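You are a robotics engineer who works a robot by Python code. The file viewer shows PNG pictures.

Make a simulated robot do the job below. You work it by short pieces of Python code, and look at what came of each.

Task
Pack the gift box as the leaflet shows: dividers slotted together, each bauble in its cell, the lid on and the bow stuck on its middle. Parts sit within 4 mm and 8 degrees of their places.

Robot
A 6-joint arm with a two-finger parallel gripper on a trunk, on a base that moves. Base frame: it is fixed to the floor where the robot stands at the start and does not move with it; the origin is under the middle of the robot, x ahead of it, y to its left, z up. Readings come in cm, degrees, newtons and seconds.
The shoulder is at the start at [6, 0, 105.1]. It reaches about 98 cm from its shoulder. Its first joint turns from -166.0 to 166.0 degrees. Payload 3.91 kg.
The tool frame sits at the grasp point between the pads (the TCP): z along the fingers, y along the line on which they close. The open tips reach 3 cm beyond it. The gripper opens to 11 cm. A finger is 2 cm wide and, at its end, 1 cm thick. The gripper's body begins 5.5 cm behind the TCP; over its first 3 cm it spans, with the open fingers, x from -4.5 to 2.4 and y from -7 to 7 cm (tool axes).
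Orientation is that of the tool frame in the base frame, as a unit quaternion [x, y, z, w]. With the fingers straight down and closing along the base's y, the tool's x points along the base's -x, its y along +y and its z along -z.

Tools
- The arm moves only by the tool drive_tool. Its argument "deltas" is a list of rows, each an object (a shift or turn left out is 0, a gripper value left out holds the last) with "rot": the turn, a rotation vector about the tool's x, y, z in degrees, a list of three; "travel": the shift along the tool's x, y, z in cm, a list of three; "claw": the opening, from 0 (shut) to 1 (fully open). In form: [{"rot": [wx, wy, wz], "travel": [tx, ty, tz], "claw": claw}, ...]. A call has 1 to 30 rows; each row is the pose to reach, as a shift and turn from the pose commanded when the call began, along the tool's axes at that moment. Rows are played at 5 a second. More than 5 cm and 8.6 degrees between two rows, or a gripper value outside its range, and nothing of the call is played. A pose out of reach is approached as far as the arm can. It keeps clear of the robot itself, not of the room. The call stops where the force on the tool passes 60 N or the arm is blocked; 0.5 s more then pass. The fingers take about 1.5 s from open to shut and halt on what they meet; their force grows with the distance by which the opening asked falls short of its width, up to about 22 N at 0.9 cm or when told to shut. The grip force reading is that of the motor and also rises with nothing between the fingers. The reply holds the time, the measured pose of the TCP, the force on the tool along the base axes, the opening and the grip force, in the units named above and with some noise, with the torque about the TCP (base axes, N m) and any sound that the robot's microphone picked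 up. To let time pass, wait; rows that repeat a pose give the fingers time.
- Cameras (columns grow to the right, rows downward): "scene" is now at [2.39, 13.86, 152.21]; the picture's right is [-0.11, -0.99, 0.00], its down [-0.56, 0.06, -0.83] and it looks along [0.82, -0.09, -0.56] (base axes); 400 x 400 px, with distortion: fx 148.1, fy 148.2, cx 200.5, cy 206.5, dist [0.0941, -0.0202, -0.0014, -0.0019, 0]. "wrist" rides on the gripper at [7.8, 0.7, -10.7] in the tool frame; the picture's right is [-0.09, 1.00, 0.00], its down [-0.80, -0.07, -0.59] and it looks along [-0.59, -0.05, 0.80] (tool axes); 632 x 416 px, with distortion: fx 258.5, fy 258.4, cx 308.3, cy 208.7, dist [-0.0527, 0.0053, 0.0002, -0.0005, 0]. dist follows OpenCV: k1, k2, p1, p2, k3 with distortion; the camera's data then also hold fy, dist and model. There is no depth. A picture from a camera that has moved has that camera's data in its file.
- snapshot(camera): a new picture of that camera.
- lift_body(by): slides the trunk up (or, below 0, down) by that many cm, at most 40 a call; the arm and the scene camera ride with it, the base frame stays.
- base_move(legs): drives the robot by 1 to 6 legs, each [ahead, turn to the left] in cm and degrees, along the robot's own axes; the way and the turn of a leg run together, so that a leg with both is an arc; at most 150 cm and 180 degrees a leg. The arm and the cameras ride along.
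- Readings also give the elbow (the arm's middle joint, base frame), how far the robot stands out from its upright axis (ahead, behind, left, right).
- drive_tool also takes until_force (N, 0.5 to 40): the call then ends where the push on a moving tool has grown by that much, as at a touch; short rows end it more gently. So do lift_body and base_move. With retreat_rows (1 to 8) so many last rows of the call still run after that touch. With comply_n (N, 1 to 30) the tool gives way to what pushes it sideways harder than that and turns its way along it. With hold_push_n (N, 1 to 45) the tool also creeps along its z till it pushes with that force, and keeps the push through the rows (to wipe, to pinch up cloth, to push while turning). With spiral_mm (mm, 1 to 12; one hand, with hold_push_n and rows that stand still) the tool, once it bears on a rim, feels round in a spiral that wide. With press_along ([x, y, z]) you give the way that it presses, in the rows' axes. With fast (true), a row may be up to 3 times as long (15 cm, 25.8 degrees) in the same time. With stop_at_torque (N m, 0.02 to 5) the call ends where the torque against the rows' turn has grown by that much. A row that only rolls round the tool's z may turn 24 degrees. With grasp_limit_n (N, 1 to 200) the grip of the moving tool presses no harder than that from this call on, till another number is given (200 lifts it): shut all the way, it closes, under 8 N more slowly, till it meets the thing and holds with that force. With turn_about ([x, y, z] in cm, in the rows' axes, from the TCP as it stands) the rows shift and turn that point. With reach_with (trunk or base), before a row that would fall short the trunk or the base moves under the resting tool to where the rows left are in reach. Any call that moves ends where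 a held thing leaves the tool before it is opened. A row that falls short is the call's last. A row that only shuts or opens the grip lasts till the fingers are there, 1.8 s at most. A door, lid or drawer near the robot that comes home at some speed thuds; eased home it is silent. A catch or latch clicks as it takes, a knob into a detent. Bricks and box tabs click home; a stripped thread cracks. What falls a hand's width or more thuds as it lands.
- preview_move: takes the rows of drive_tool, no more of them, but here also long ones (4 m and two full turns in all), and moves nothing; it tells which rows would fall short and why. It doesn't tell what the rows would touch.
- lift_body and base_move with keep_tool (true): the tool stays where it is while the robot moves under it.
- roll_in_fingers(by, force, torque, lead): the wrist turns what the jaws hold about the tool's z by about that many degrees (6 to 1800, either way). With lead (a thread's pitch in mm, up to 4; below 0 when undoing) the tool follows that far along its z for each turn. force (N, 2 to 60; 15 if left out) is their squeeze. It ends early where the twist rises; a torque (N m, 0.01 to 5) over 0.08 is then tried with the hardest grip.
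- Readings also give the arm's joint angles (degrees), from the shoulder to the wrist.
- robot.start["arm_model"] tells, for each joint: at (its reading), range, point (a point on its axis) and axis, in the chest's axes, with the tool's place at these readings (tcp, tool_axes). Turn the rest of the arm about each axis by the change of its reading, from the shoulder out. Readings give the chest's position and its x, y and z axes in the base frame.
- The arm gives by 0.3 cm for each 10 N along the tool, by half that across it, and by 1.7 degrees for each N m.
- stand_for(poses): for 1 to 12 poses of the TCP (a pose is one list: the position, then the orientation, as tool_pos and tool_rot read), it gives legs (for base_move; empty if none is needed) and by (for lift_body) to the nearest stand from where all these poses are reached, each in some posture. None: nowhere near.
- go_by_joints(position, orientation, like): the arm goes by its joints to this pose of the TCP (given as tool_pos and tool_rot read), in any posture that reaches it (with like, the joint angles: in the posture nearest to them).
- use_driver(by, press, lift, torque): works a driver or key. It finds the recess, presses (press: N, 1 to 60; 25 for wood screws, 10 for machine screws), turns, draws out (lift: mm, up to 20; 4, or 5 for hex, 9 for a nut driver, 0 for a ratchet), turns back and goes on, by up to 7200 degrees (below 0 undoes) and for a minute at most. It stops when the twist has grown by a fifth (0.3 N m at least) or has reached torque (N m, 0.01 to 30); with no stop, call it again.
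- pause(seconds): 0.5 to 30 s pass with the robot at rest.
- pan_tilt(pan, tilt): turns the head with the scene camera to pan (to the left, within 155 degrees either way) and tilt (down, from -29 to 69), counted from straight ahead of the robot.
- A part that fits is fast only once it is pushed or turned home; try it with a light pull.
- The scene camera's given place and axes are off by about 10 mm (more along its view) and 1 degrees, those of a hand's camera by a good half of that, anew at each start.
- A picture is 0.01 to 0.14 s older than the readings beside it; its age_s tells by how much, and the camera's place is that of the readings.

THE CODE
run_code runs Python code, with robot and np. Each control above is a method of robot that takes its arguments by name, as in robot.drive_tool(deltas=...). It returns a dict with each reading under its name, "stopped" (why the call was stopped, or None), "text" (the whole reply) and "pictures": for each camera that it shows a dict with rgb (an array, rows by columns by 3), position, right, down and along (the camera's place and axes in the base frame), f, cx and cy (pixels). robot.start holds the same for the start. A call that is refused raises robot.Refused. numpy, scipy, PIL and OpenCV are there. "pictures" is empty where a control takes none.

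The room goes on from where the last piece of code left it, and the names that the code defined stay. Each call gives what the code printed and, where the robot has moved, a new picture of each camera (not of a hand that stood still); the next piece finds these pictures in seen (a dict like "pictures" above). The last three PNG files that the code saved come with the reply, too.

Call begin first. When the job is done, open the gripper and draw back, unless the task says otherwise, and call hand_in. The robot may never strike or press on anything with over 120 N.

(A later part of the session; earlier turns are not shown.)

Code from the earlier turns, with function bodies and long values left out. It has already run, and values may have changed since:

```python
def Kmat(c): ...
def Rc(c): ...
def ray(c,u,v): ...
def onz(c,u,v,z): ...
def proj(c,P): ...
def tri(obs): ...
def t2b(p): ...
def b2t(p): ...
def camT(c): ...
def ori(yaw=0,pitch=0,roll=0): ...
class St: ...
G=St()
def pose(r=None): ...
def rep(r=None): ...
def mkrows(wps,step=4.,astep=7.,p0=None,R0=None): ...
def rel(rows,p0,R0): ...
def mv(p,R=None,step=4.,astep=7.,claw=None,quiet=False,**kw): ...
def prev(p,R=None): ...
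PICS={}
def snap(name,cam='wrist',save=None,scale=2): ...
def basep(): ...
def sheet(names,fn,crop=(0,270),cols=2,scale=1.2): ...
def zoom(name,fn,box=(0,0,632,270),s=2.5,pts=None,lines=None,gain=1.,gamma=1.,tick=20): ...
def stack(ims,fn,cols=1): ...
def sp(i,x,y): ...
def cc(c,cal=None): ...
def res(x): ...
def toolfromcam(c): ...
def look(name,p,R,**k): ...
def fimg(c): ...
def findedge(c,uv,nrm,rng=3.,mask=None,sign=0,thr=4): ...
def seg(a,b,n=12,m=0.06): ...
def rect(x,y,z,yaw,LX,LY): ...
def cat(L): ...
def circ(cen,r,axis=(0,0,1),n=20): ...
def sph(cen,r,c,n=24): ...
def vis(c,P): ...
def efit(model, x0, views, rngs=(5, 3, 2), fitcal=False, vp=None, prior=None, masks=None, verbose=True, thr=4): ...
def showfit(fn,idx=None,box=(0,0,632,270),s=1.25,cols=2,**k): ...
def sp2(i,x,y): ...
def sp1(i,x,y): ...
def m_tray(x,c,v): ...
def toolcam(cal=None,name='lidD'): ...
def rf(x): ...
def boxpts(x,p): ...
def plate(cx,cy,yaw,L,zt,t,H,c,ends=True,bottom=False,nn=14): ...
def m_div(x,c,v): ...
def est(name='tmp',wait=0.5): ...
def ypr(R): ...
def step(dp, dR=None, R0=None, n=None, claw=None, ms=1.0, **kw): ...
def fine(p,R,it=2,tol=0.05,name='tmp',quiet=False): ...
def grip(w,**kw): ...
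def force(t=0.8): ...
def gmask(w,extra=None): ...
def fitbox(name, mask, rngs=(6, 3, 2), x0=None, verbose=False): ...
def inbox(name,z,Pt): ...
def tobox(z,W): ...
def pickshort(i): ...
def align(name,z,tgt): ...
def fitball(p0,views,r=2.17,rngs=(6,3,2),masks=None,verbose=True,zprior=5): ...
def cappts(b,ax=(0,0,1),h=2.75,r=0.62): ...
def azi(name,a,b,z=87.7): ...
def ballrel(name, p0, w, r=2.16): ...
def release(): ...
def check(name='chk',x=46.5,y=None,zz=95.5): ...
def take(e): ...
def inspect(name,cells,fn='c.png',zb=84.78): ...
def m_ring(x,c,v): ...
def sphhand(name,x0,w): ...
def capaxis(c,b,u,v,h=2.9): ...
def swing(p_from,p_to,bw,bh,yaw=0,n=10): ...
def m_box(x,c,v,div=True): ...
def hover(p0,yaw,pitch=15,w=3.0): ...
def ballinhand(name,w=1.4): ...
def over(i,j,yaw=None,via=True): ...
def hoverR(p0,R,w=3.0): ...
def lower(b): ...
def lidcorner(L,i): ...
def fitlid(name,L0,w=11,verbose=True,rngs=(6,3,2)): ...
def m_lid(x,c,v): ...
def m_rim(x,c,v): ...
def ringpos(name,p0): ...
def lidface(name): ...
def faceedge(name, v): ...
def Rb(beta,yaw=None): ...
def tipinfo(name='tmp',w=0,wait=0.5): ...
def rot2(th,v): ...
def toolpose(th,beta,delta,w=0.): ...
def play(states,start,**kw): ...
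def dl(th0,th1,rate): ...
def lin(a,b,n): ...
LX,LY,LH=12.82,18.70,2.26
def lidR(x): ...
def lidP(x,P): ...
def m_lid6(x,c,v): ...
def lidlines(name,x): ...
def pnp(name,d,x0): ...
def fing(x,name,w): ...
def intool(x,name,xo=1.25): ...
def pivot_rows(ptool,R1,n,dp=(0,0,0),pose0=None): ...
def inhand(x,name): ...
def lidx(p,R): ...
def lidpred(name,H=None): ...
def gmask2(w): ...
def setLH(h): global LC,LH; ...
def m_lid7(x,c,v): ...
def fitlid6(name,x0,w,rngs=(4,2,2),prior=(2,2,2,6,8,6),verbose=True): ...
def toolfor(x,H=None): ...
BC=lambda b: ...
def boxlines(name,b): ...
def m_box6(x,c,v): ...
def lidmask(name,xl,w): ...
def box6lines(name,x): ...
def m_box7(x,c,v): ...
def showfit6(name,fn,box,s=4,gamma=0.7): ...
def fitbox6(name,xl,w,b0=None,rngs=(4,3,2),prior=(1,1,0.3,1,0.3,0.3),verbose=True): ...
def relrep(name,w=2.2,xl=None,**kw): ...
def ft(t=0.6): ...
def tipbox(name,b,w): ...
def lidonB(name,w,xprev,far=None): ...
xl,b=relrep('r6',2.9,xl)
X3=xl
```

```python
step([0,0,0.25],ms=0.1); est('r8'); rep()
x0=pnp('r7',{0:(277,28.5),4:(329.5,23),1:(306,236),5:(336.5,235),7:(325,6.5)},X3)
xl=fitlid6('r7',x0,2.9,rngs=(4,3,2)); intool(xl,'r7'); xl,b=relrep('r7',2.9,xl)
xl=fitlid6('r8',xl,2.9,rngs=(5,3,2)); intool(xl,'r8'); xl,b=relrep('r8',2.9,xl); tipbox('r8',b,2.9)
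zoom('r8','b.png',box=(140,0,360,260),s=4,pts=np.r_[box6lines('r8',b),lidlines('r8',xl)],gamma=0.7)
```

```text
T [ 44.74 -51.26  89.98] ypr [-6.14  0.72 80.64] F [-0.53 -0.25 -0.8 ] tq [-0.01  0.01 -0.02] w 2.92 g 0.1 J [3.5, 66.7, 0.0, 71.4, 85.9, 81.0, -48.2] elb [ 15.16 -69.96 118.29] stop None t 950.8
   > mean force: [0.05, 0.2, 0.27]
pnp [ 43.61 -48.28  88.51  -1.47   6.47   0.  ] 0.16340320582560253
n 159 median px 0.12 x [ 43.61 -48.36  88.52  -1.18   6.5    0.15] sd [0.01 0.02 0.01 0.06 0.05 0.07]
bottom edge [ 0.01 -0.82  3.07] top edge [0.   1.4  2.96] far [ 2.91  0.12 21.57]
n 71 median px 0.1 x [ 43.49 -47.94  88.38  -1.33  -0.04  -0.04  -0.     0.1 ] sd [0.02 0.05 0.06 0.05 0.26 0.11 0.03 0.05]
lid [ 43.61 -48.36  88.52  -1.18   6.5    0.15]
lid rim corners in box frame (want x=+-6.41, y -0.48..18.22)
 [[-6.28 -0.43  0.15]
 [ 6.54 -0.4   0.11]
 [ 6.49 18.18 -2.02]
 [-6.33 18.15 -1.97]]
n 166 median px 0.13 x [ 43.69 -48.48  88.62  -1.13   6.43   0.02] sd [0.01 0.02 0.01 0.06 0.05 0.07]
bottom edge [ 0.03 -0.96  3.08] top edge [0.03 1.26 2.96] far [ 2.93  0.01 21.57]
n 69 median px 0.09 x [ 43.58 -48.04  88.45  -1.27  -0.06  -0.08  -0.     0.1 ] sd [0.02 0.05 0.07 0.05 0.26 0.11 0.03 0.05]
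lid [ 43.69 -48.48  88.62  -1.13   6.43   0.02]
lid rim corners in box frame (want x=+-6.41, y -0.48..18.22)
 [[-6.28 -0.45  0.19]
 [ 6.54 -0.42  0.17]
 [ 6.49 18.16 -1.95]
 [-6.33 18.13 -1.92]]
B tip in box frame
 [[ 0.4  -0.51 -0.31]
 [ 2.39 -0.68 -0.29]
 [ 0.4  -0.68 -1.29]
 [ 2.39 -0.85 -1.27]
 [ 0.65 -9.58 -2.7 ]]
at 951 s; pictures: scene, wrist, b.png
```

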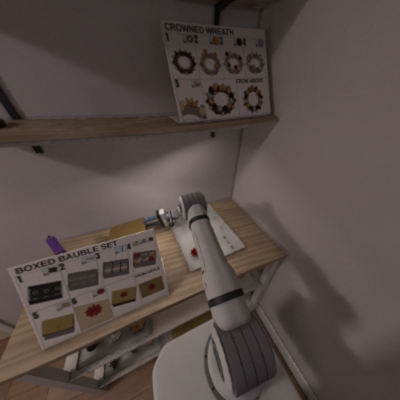

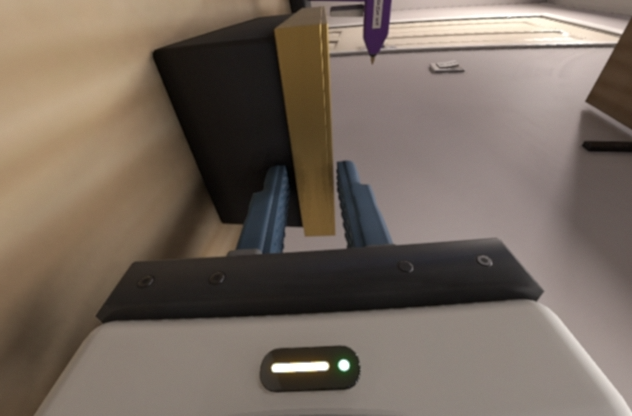

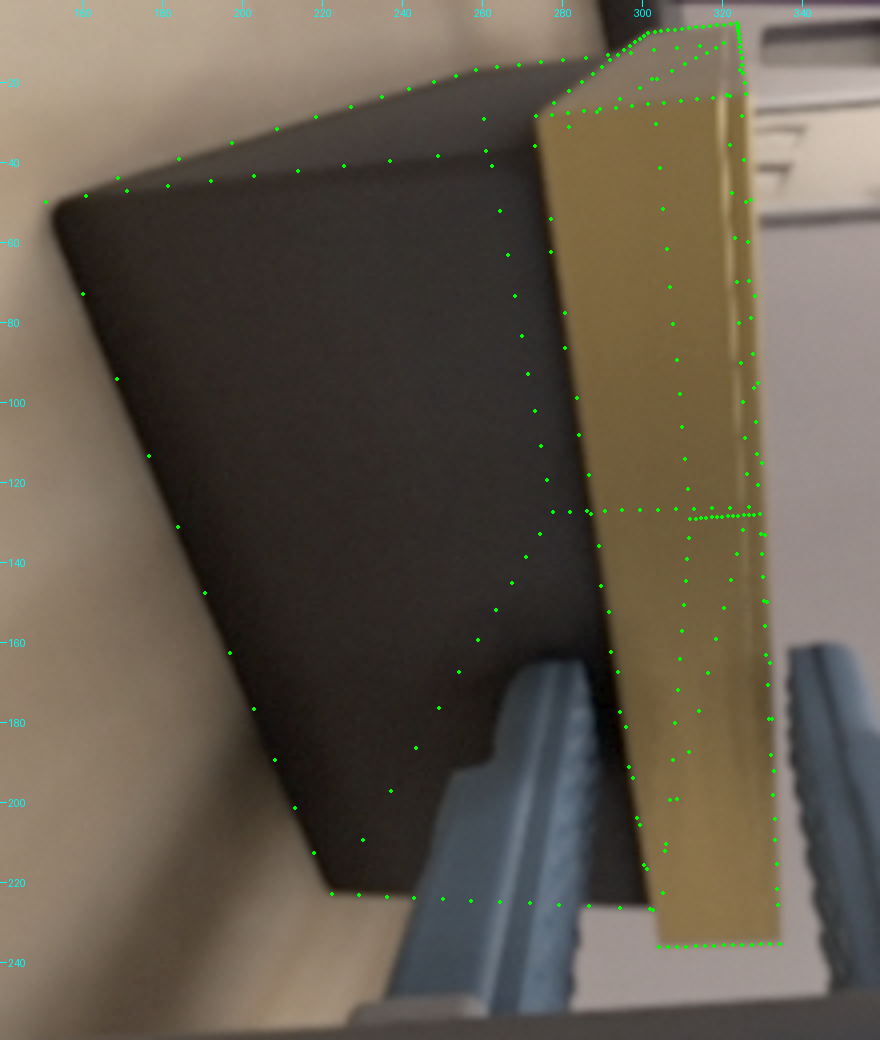

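```python
step([0,0.08,0],ms=0.1); step([0,0,-0.25],ms=0.08,until_force=2.5); print(force(0.5))
step([0,-0.28,-0.03],ms=0.05); print(force(0.5)); est('r9',0); rep()
zoom('r9','b.png',box=(140,0,360,260),s=4,gamma=0.7)
xl=fitlid6('r9',xl,2.9,rngs=(6,3,2)); intool(xl,'r9'); xl,b=relrep('r9',2.9,xl); tipbox('r9',b,2.9)
```

```text
[-0.44 -0.37  1.45]
[ 0.18 -0.19 -0.07]
T [ 44.54 -51.48  89.71] ypr [-6.21  0.81 80.62] F [0.08 0.67 0.1 ] tq [0.01 0.   0.01] w 2.93 g 0.1 J [3.7, 67.0, 0.0, 71.3, 85.8, 81.1, -48.4] elb [ 15.13 -70.12 118.57] stop None t 955.0
   > mean force: [0.25, -0.06, -0.07]
n 20 median px 0.21 x [ 42.76 -49.74  89.07   4.07   7.63   5.25] sd [0.05 0.35 0.03 2.54 2.17 0.43]
bottom edge [ 0.74 -0.41  1.84] top edge [0.56 1.8  1.8 ] far [ 5.31  0.28 20.  ]
n 68 median px 0.11 x [ 43.48 -47.99  88.37  -1.34  -0.04  -0.12  -0.     0.1 ] sd [0.02 0.06 0.07 0.05 0.28 0.12 0.03 0.05]
lid [ 42.76 -49.74  89.07   4.07   7.63   5.25]
lid rim corners in box frame (want x=+-6.41, y -0.48..18.22)
 [[-7.04 -2.29  1.29]
 [ 5.68 -1.25  0.1 ]
 [ 3.92 17.2  -2.39]
 [-8.8  16.16 -1.2 ]]
B tip in box frame
 [[ 0.39 -0.68 -0.64]
 [ 2.38 -0.85 -0.62]
 [ 0.38 -0.84 -1.63]
 [ 2.38 -1.01 -1.61]
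 [ 0.64 -9.75 -3.02]]
at 955 s; pictures: scene, wrist, b.png
```

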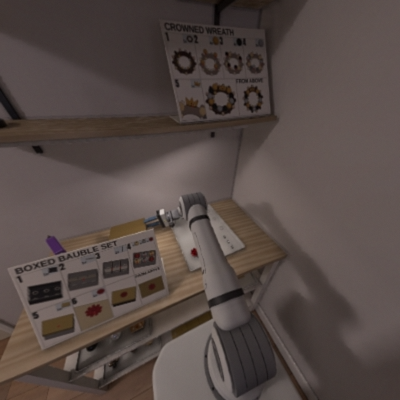

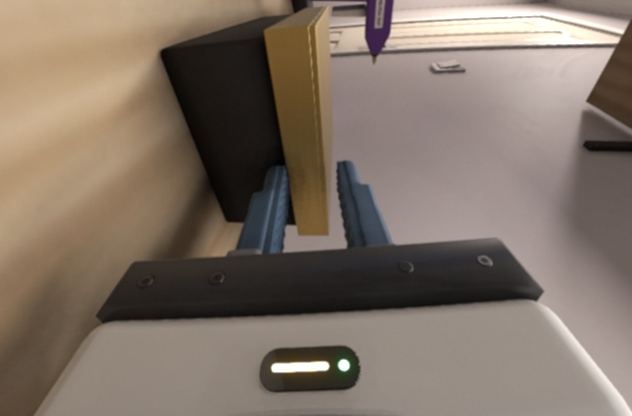

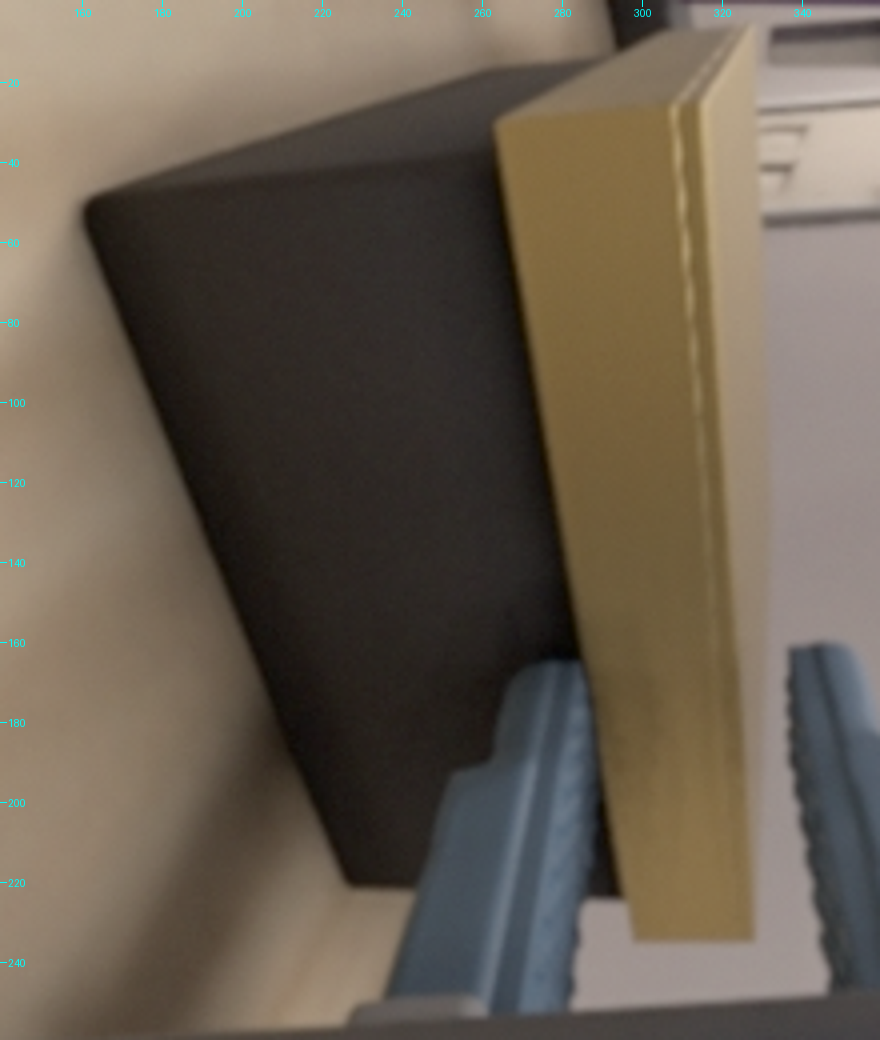

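```python
step([0,0,-1.6],ms=0.15,until_force=3); rep(); est('r10'); rep()
zoom('r10','b.png',box=(140,0,380,260),s=4,gamma=0.7)
```

```text
T [ 44.54 -51.38  88.23] ypr [-6.21  0.81 80.62] F [-0.39  0.14 -1.2 ] tq [-0.02  0.01 -0.01] w 2.92 g 0.1 J [3.6, 68.7, 0.0, 70.3, 86.0, 81.0, -49.2] elb [ 15.24 -69.98 116.87] stop None t 957.6
   > joints allow a turn about the tool's z of: [220.0, -120.0]
T [ 44.55 -51.39  88.22] ypr [-6.21  0.81 80.62] F [-0.11  0.19  0.9 ] tq [-0.04 -0.01  0.  ] w 2.92 g 0.1 J [3.6, 68.7, 0.0, 70.3, 86.0, 81.0, -49.2] elb [ 15.24 -69.98 116.87] stop None t 958.1
   > mean force: [-0.11, -0.13, 0.6]
at 958 s; pictures: scene, wrist, b.png
```

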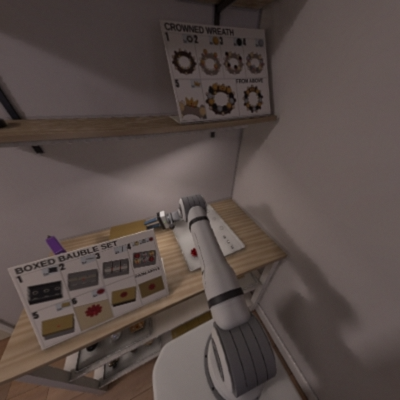

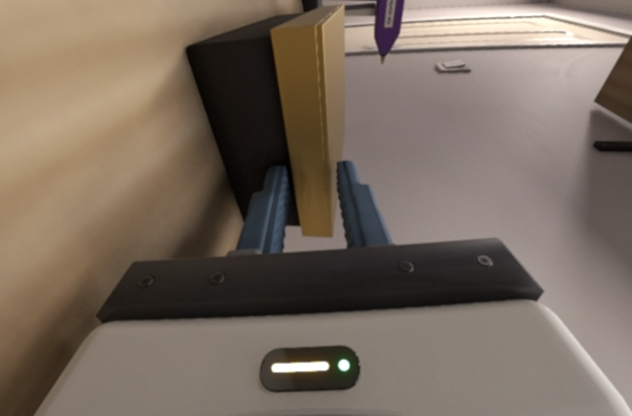

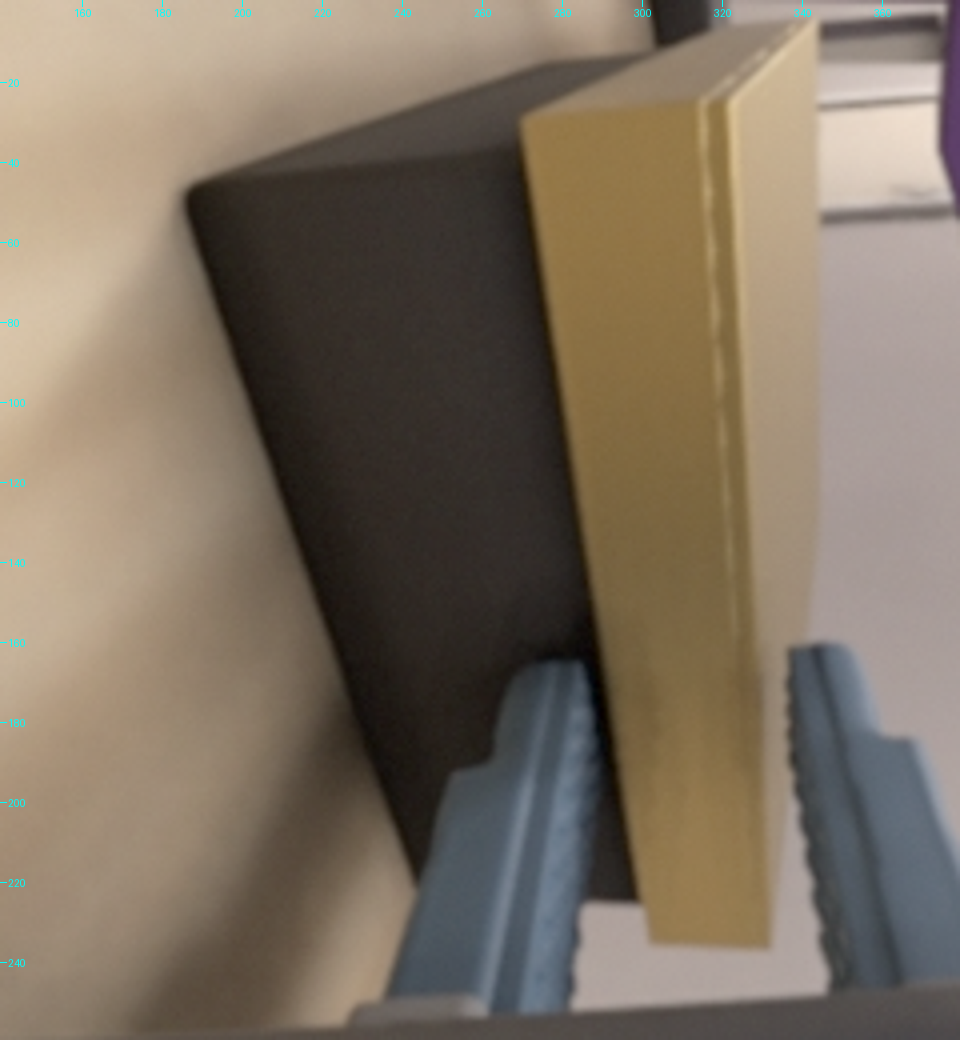

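```python
x0=pnp('r10',{0:(269,28.5),4:(323,23.5),1:(301.5,235),5:(332,236.5),7:(343.5,4.5)},np.array([43.6,-48.5,86.5,-1.3,0,0]))
xl=fitlid6('r10',x0,2.9,rngs=(4,3,2)); intool(xl,'r10'); xl,b=relrep('r10',2.9,xl)
zoom('r10','b.png',box=(140,0,380,260),s=4,pts=np.r_[box6lines('r10',b),lidlines('r10',xl)],gamma=0.7)
step([0,-2.5,0.3],ms=0.3); step([0,-2,5],ms=1); rep()
```

```text
pnp [ 43.54 -48.36  86.48  -1.43   0.19   0.09] 1.3138118448085834
n 154 median px 0.09 x [ 43.56 -48.41  86.46  -1.18  -0.03   0.05] sd [0.01 0.02 0.01 0.06 0.04 0.07]
bottom edge [ 0.03 -1.15  3.18] top edge [0.01 1.04 2.81] far [ 2.94  1.95 21.43]
n 55 median px 0.1 x [ 43.45 -47.92  88.33  -1.41  -0.05  -0.06  -0.     0.1 ] sd [0.02 0.06 0.06 0.06 0.28 0.15 0.03 0.05]
lid [ 43.56 -48.41  86.46  -1.18  -0.03   0.05]
lid rim corners in box frame (want x=+-6.41, y -0.48..18.22)
 [[-6.29 -0.51 -1.86]
 [ 6.53 -0.46 -1.89]
 [ 6.45 18.24 -1.89]
 [-6.37 18.19 -1.87]]
T [ 44.71 -56.07  93.57] ypr [-6.19  0.78 80.54] F [ 0.28 -0.67  0.4 ] tq [-0.02  0.    0.  ] w 2.92 g 0.0 J [7.6, 63.5, 0.0, 71.6, 82.6, 84.1, -45.5] elb [ 14.06 -72.41 120.63] stop None t 961.9
   > joints allow a turn about the tool's z of: [210.0, -120.0]
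at 962 s; pictures: scene, wrist, b.png
```

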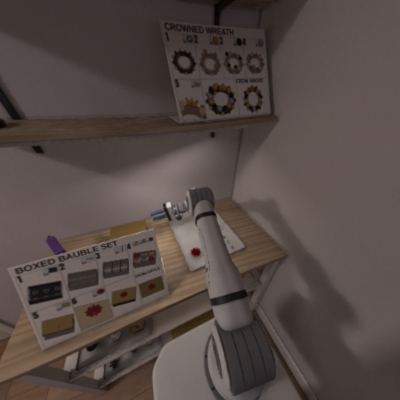

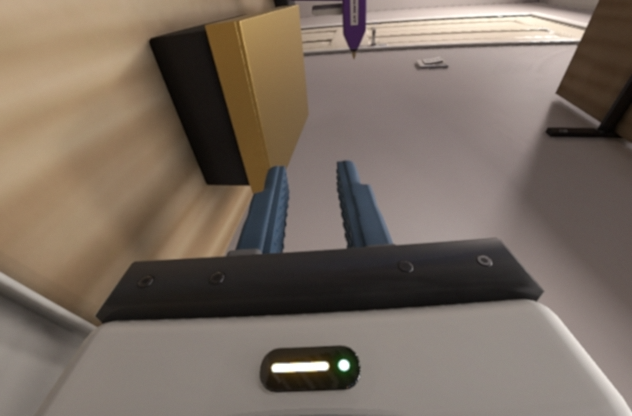

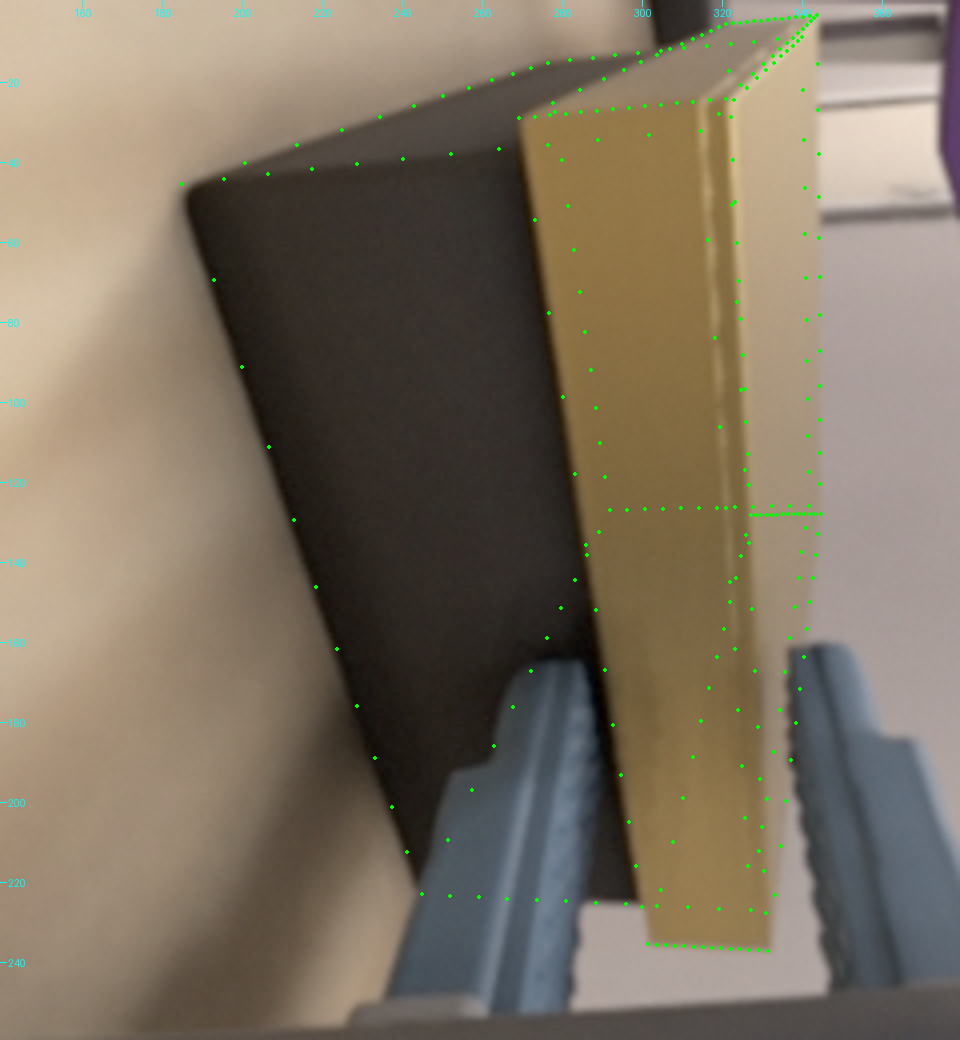

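```python
mv([43,-66,97],ori(-3,0,70),step=2.5,astep=5,quiet=True)
prev([41,-66,97],ori(0,0,0))
mv([41,-66,97],ori(0,0,0),step=2.5,astep=6)
G.last=robot.lift_body(by=12,keep_tool=True); rep(); print(basep())
```

```text
every row is in reach
T [ 40.99 -65.96  96.86] ypr [ 0.23 -0.    0.  ] F [ 0.58  0.69 -0.2 ] tq [-0.02  0.06  0.02] w 2.92 g 0.0 J [-1.2, 43.4, 0.0, 76.4, 0.0, 60.1, 1.3] elb [  7.01 -66.62 132.36] stop None t 966.5
   > joints allow a turn about the tool's z of: [170.0, -170.0]
T [ 41.06 -65.92  96.94] ypr [ 0.23 -0.    0.  ] F [-0.03 -0.58 -0.4 ] tq [-0.01 -0.01  0.01] w 2.92 g 0.1 J [-1.2, 52.8, 0.0, 79.1, 0.1, 47.9, 1.2] elb [ 10.98 -66.65 139.38] stop None t 969.0
chest [-29.26 -67.65 118.23] 0.2283208373979147 odo [-29.32 -68.15   0.  ] 0.3999999999999986 [74.9, 26.0, 26.3, 26.3] [-60.6, 0.4]
None
at 969 s; pictures: scene, wrist
```

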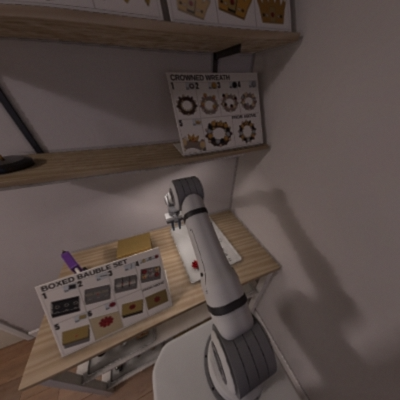

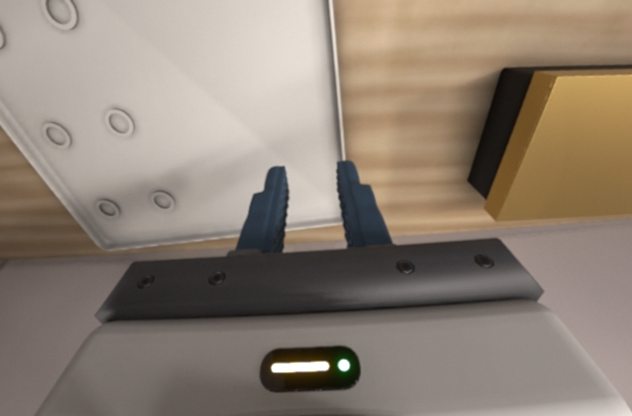

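```python
mv([43.7,-62,98],ori(0,0,0),quiet=True,claw=0); mv([43.7,-39.1,98],ori(-1.2,0,0),step=3)
est('l1'); L0=np.array([43.76,-39.06,88.68,-1.2,12.82,18.70,2.24])
L1=fitlid('l1',L0,w=0); print(L1)
c=cc('l1'); zoom('l1','a.png',box=(100,0,530,260),s=2.5,pts=proj(c,m_lid(L1,c,'l1')[0]))
```

```text
T [ 43.63 -39.24  98.07] ypr [-1.55  0.02 -0.36] F [-0.53 -0.61 -0.2 ] tq [ 0.   -0.01  0.01] w 0.0 g 16.9 J [-22.9, 65.2, 0.0, 50.9, -0.4, 64.0, 24.8] elb [ 11.7  -52.72 131.45] stop None t 972.0
   > joints allow a turn about the tool's z of: [140.0, -190.0]
n 147 median px 0.16 x [ 43.98 -39.17  -1.09   0.  ] sd [0.01 0.01 0.06 0.01]
[ 43.98 -39.17  88.68  -1.09  12.82  18.7    2.24]
at 972 s; pictures: scene, wrist, a.png
```

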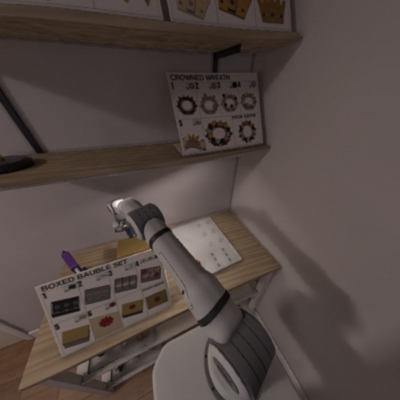

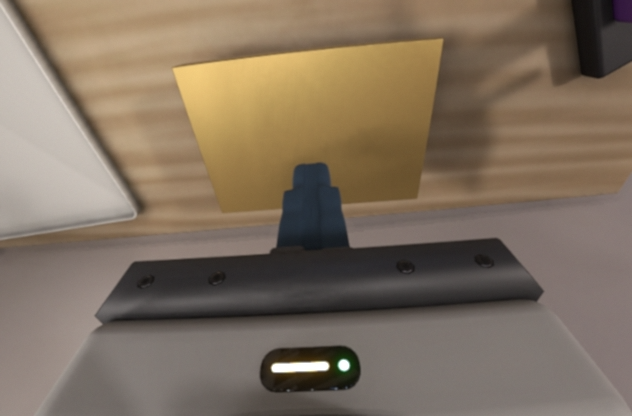

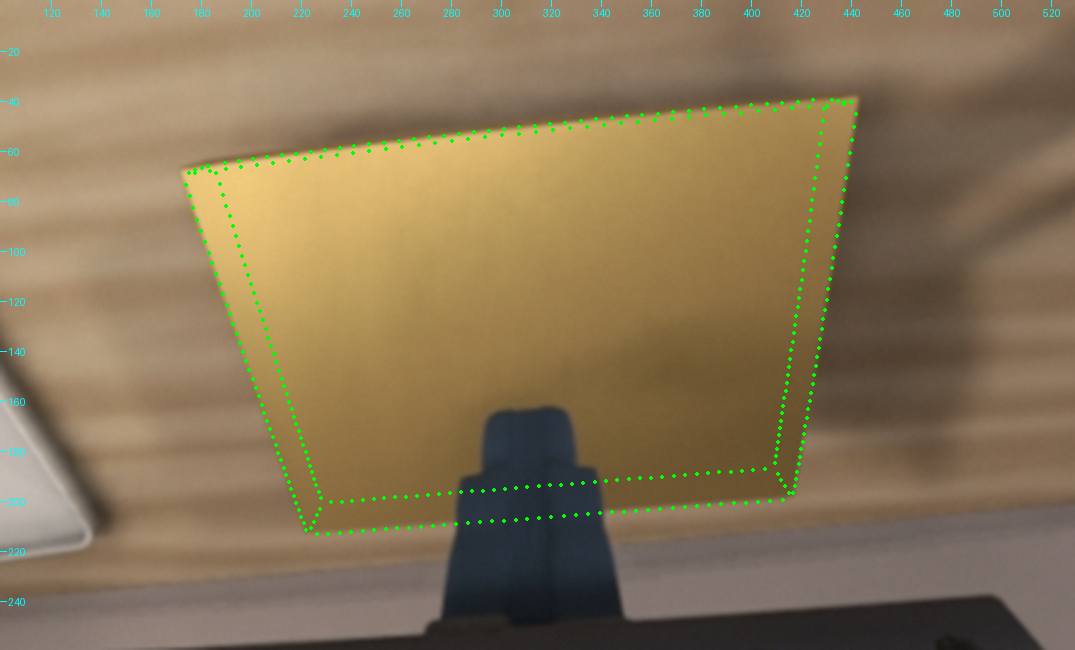

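```python
mv([43.88,-39.12,92.8],ori(-1.2,0,0),step=1.5,quiet=True)
step([0,0,-1.3],ms=0.1,until_force=3); rep(); print(force(0.5))
for i in range(3):
    step([0,0,-0.13],n=2); print(force(0.5),pose()[0], [l for l in G.last['text'].split('\n') if 'sound' in l or 'hear' in l]); 
rep()
```

```text
T [ 44.06 -39.02  91.99] ypr [-1.08  0.14  0.08] F [-0.22  0.39  0.3 ] tq [-0.    0.01  0.04] w 0.0 g 16.9 J [-22.8, 71.1, 0.0, 48.8, 0.1, 59.9, 23.9] elb [ 12.8  -52.54 127.72] stop stopped in row 13: the force on the tool changed by as much as was asked; the commanded pose now lies on the row's line, as far along as the tool got t 977.0
   > joints allow a turn about the tool's z of: [140.0, -190.0]
   > stopped in row 13: the force on the tool changed by as much as was asked; the commanded pose now lies on the row's line, as far along as the tool got
[-0.9   0.01  1.51]
[-0.25  0.24  2.68] [ 44.06 -39.02  91.99] []
[-0.67 -0.13  5.86] [ 44.03 -38.95  91.88] []
[ 0.59 -0.65  6.04] [ 44.02 -38.96  91.88] []
T [ 44.02 -38.96  91.88] ypr [-1.08  0.28  0.16] F [ 0.11 -0.92  5.5 ] tq [-0.04 -0.   -0.01] w 0.0 g 16.4 J [-22.8, 71.1, 0.0, 48.9, 0.0, 59.7, 24.0] elb [ 12.83 -52.31 127.69] stop None t 980.6
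   > mean force: [0.85, -0.22, 6.04]
at 981 s; pictures: scene, wrist
```

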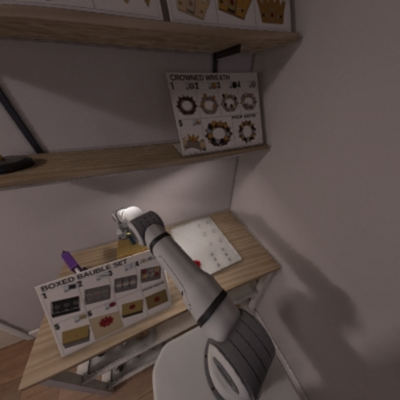

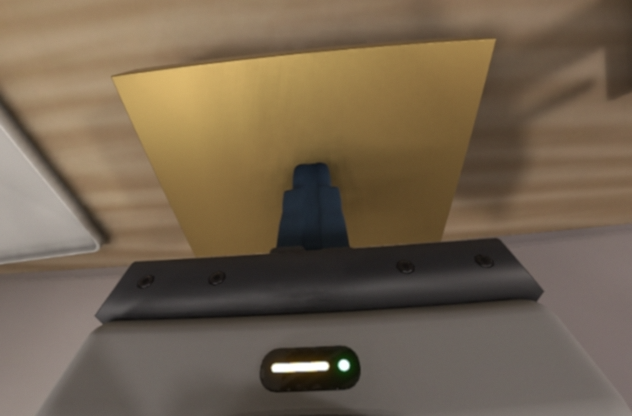

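```python
for i in range(3):
    r=step([0,0,-0.14],n=2); t=r['text']; F=force(0.5); print(F,pose()[0], [l for l in (t+'\n'+G.last['text']).split('\n') if 'sound' in l or 'hear' in l or 'click' in l])
    if F[2]>14: break
step([0,0,1.0],ms=0.25); mv([43.7,-39.1,98],ori(-1.2,0,0),step=2)
est('l2'); L2=fitlid('l2',L1,w=0); print(L2)
print([k for k in PICS])
```

```text
[ 1.01 -0.66  7.54] [ 44.02 -38.96  91.87] []
[-1.08 -0.27  9.73] [ 44.02 -38.95  91.85] []
[ 0.55 -1.67 12.32] [ 43.91 -38.98  91.83] []
T [ 43.73 -39.06  97.8 ] ypr [-1.44  0.25  0.05] F [-0.55 -0.47 -0.5 ] tq [ 0.   -0.01 -0.01] w 0.0 g 16.6 J [-22.9, 65.1, 0.0, 51.4, 0.0, 63.2, 24.5] elb [ 11.53 -52.86 131.43] stop None t 985.8
   > joints allow a turn about the tool's z of: [140.0, -190.0]
n 148 median px 0.16 x [ 43.99 -39.29  -1.21   0.  ] sd [0.01 0.01 0.06 0.01]
[ 43.99 -39.29  88.69  -1.21  12.82  18.7    2.24]
['leaf1', 'leaf2', 'leaf3', 'sc1', 'base1', 'tray1', 'cal0', 'cal1', 'cal2', 'cal3', 'cal4', 'cal5', 'cal6', 'sc2', 'lidA', 'lidB', 'lidC', 'lidD', 'base2', 'boxA', 'boxB', 'boxC', 'boxD', 'boxE', 'sc3', 'dvA', 'dvB', 'dvC', 'dvD', 'tmp', 'g0', 'g1', 'g2', 'i0', 'i1', 'i2', 'i3', 'i4', 'i5', 'bA', 'bB', 'bC', 'bD', 'rA', 'rB', 'rC', 'rD', 'h0', 'h1', 'h2', 'h3', 'h4', 'p0', 'p1', 'p2', 'r0', 'r1', 'chk', 'fA', 'fB', 'fC', 'h5', 'h6', 'h7', 'h8', 'h9', 'fD', 'fE', 'k0', 'k1', 'l0', 'l1', 'l2', 'm0', 'm1', 'm2', 'l3', 'l4', 's0', 's1', 's2', 's3', 's4', 'u0', 'u1', 'u2', 'u3', 'u4', 'u5', 'u6', 'u7', 'u8', 's5', 'l5', 'l6', 'l7', 't0', 'sc', 't1', 't2', 't3', 't4', 'o1', 'o2', 'o3', 'o4', 'o5', 'o6', 'o7', 'o8', 'c0', 'c1', 'c2', 'r2', 'r3', 'r4', 'r5', 'r6', 'r7', 'r8', 'r9', 'r10']
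at 986 s; pictures: scene, wrist
```

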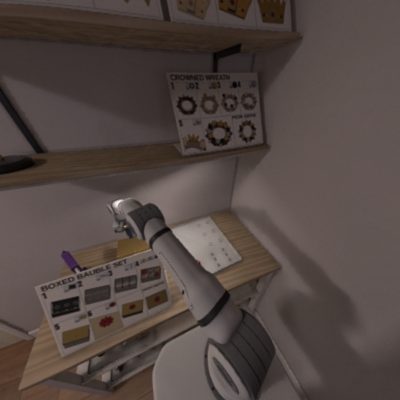

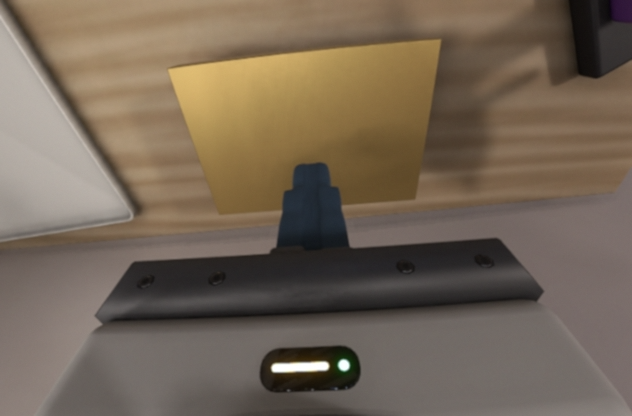

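```python
for n,f in(('leaf2','a.png'),('leaf3','b.png')):
    zoom(n,f,box=(0,0,632,300),s=2.5)
mv([42,-63,98],ori(0,0,0),step=3,quiet=True)
prev([24,-70,96],ori(0,0,0))
mv([24,-70,96],ori(0,0,0),step=3,claw=1.0); est('w0'); zoom('w0','c.png',box=(150,0,480,220),s=4)
```

```text
every row is in reach
T [ 24.23 -70.32  95.83] ypr [ 0.34 -0.09  0.51] F [-0.03  0.5   1.3 ] tq [0.04 0.03 0.03] w 11.0 g 0.0 J [3.5, 37.5, 0.0, 115.6, 1.1, 27.0, -4.4] elb [  3.99 -68.97 147.55] stop None t 990.1
   > joints allow a turn about the tool's z of: [170.0, -170.0]
at 991 s; pictures: scene, wrist, a.png, b.png, c.png
```

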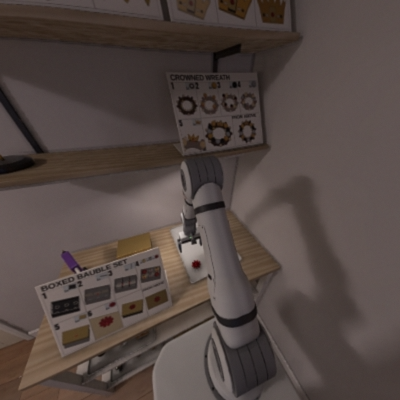

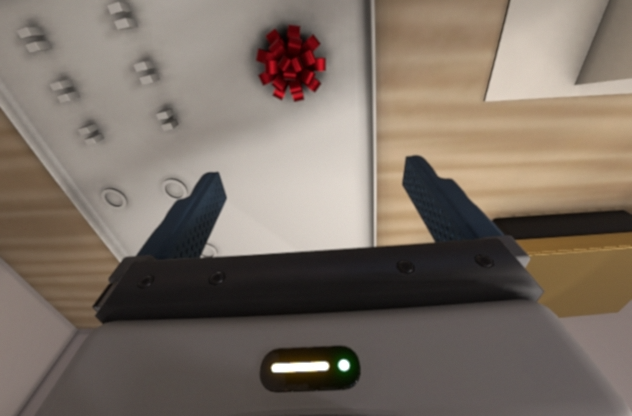

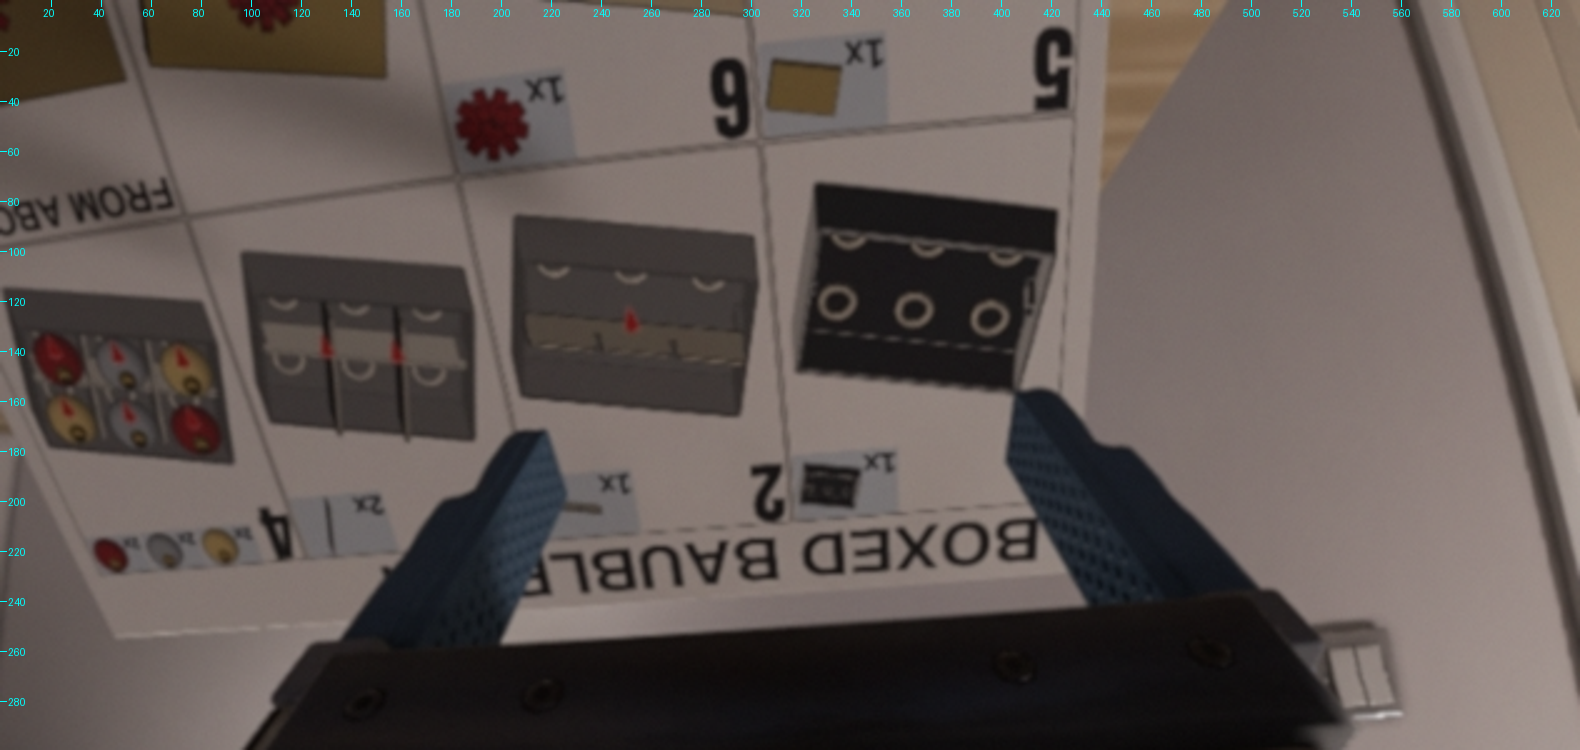

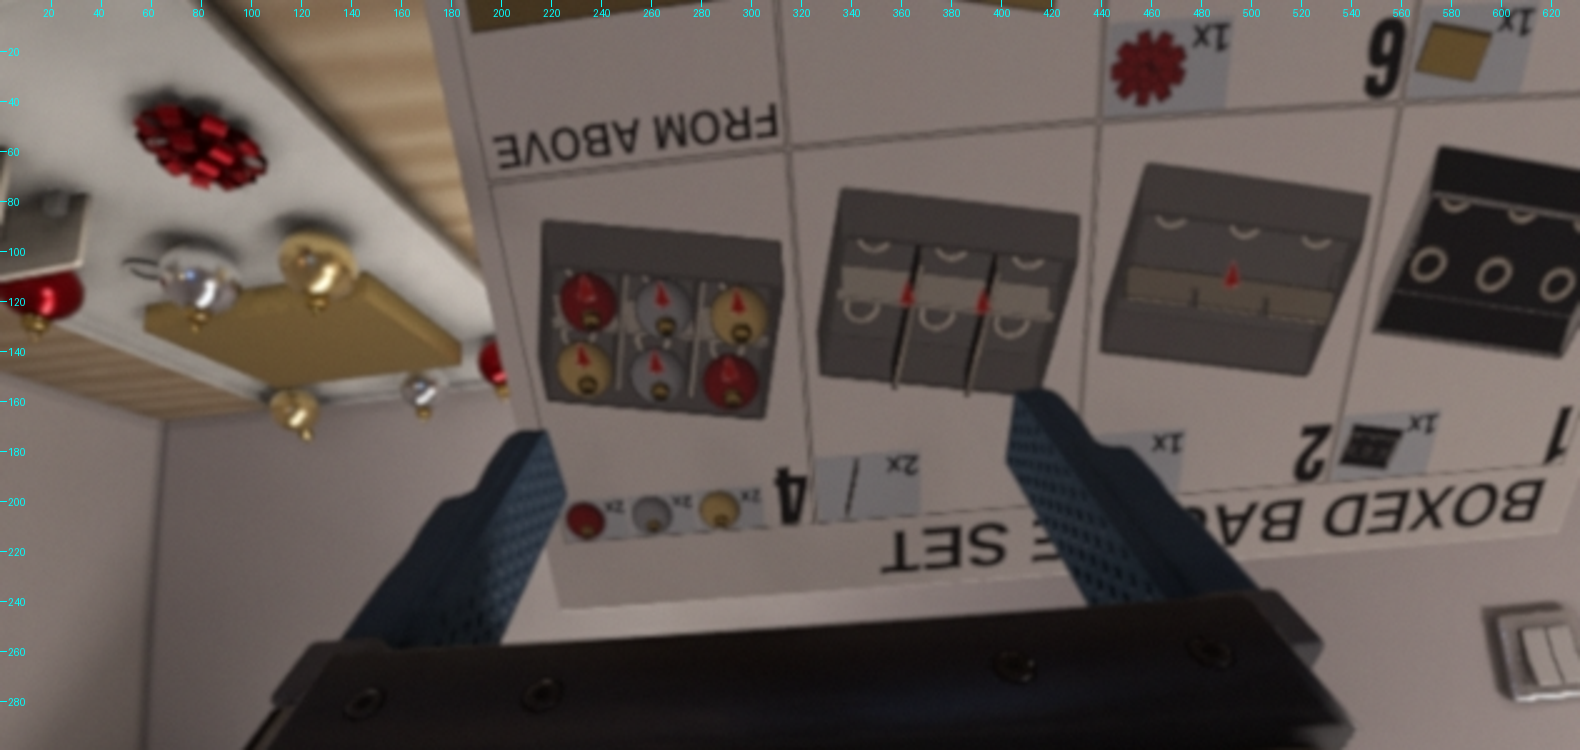

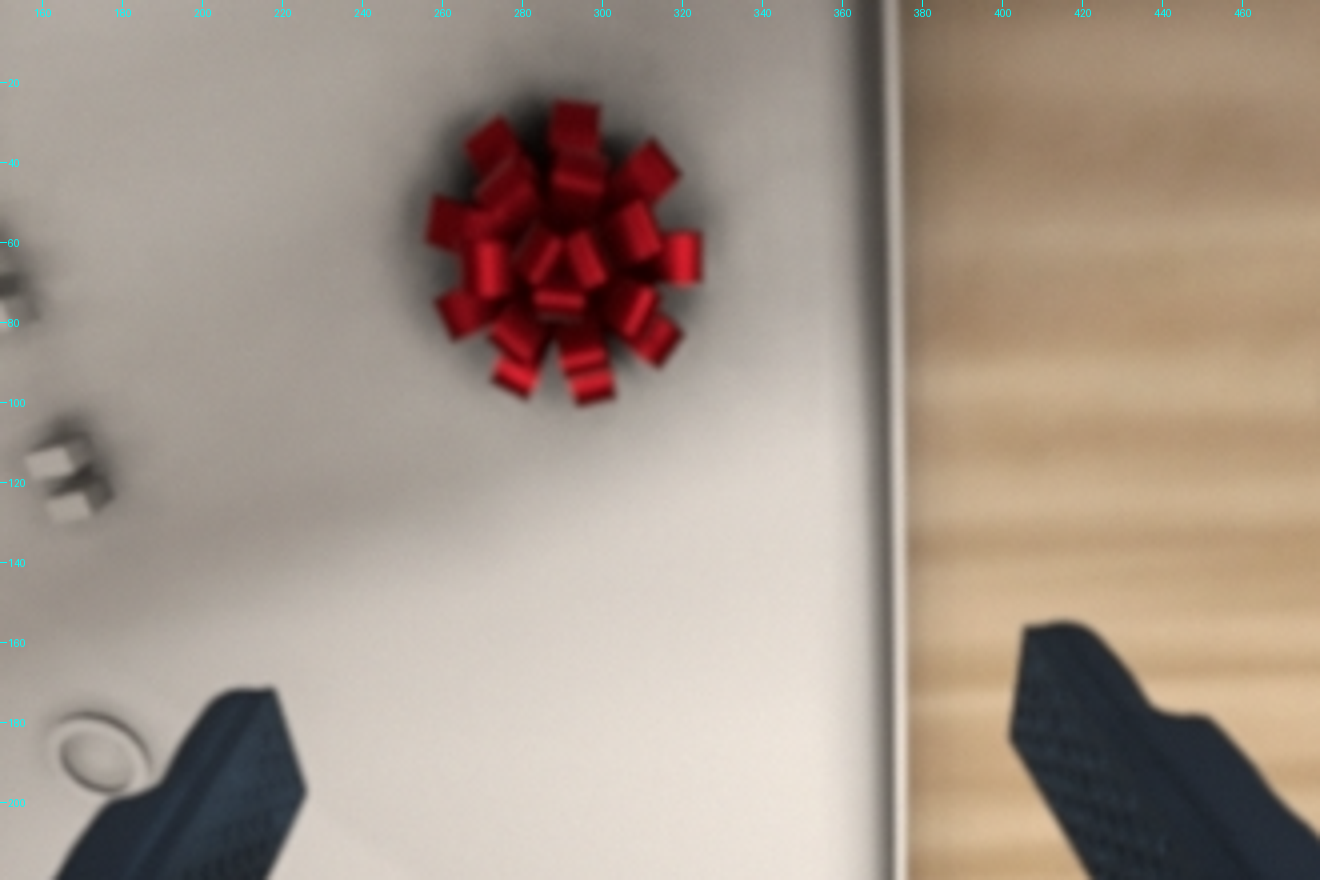

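```python
zoom('leaf1','a.png',box=(0,0,632,300),s=2.5)
for n in('leaf1','leaf2','leaf3'): print(n,PICS[n]['position'],PICS[n]['tool'][0],ypr(PICS[n]['tool'][1]))
mv([22,-70.5,91],ori(0,0,0),step=2,quiet=True); est('w1'); zoom('w1','b.png',box=(200,0,420,180),s=6,gamma=0.7)
c=cc('w0'); print(onz(c,[[290,63]],84.0)); rep()
```

```text
leaf1 [-25.02 -32.12 108.04] [-11.86 -32.52 107.06] [ 0.68 50.19 -0.79]
leaf2 [ -7.41 -22.04 109.33] [  5.75 -22.72 107.47] [-0.13 45.89  0.22]
leaf3 [ -7.66 -43.03 109.23] [  5.49 -43.71 107.27] [-0.12 46.01  0.58]
Traceback (most recent call last):
  File "code144", line 4, in <module>
    c=cc('w0'); print(onz(c,[[290,63]],84.0)); rep()
                      ~~~^^^^^^^^^^^^^^^^^^^
TypeError: onz() missing 1 required positional argument: 'z'
at 992 s; pictures: scene, wrist, a.png, b.png
```

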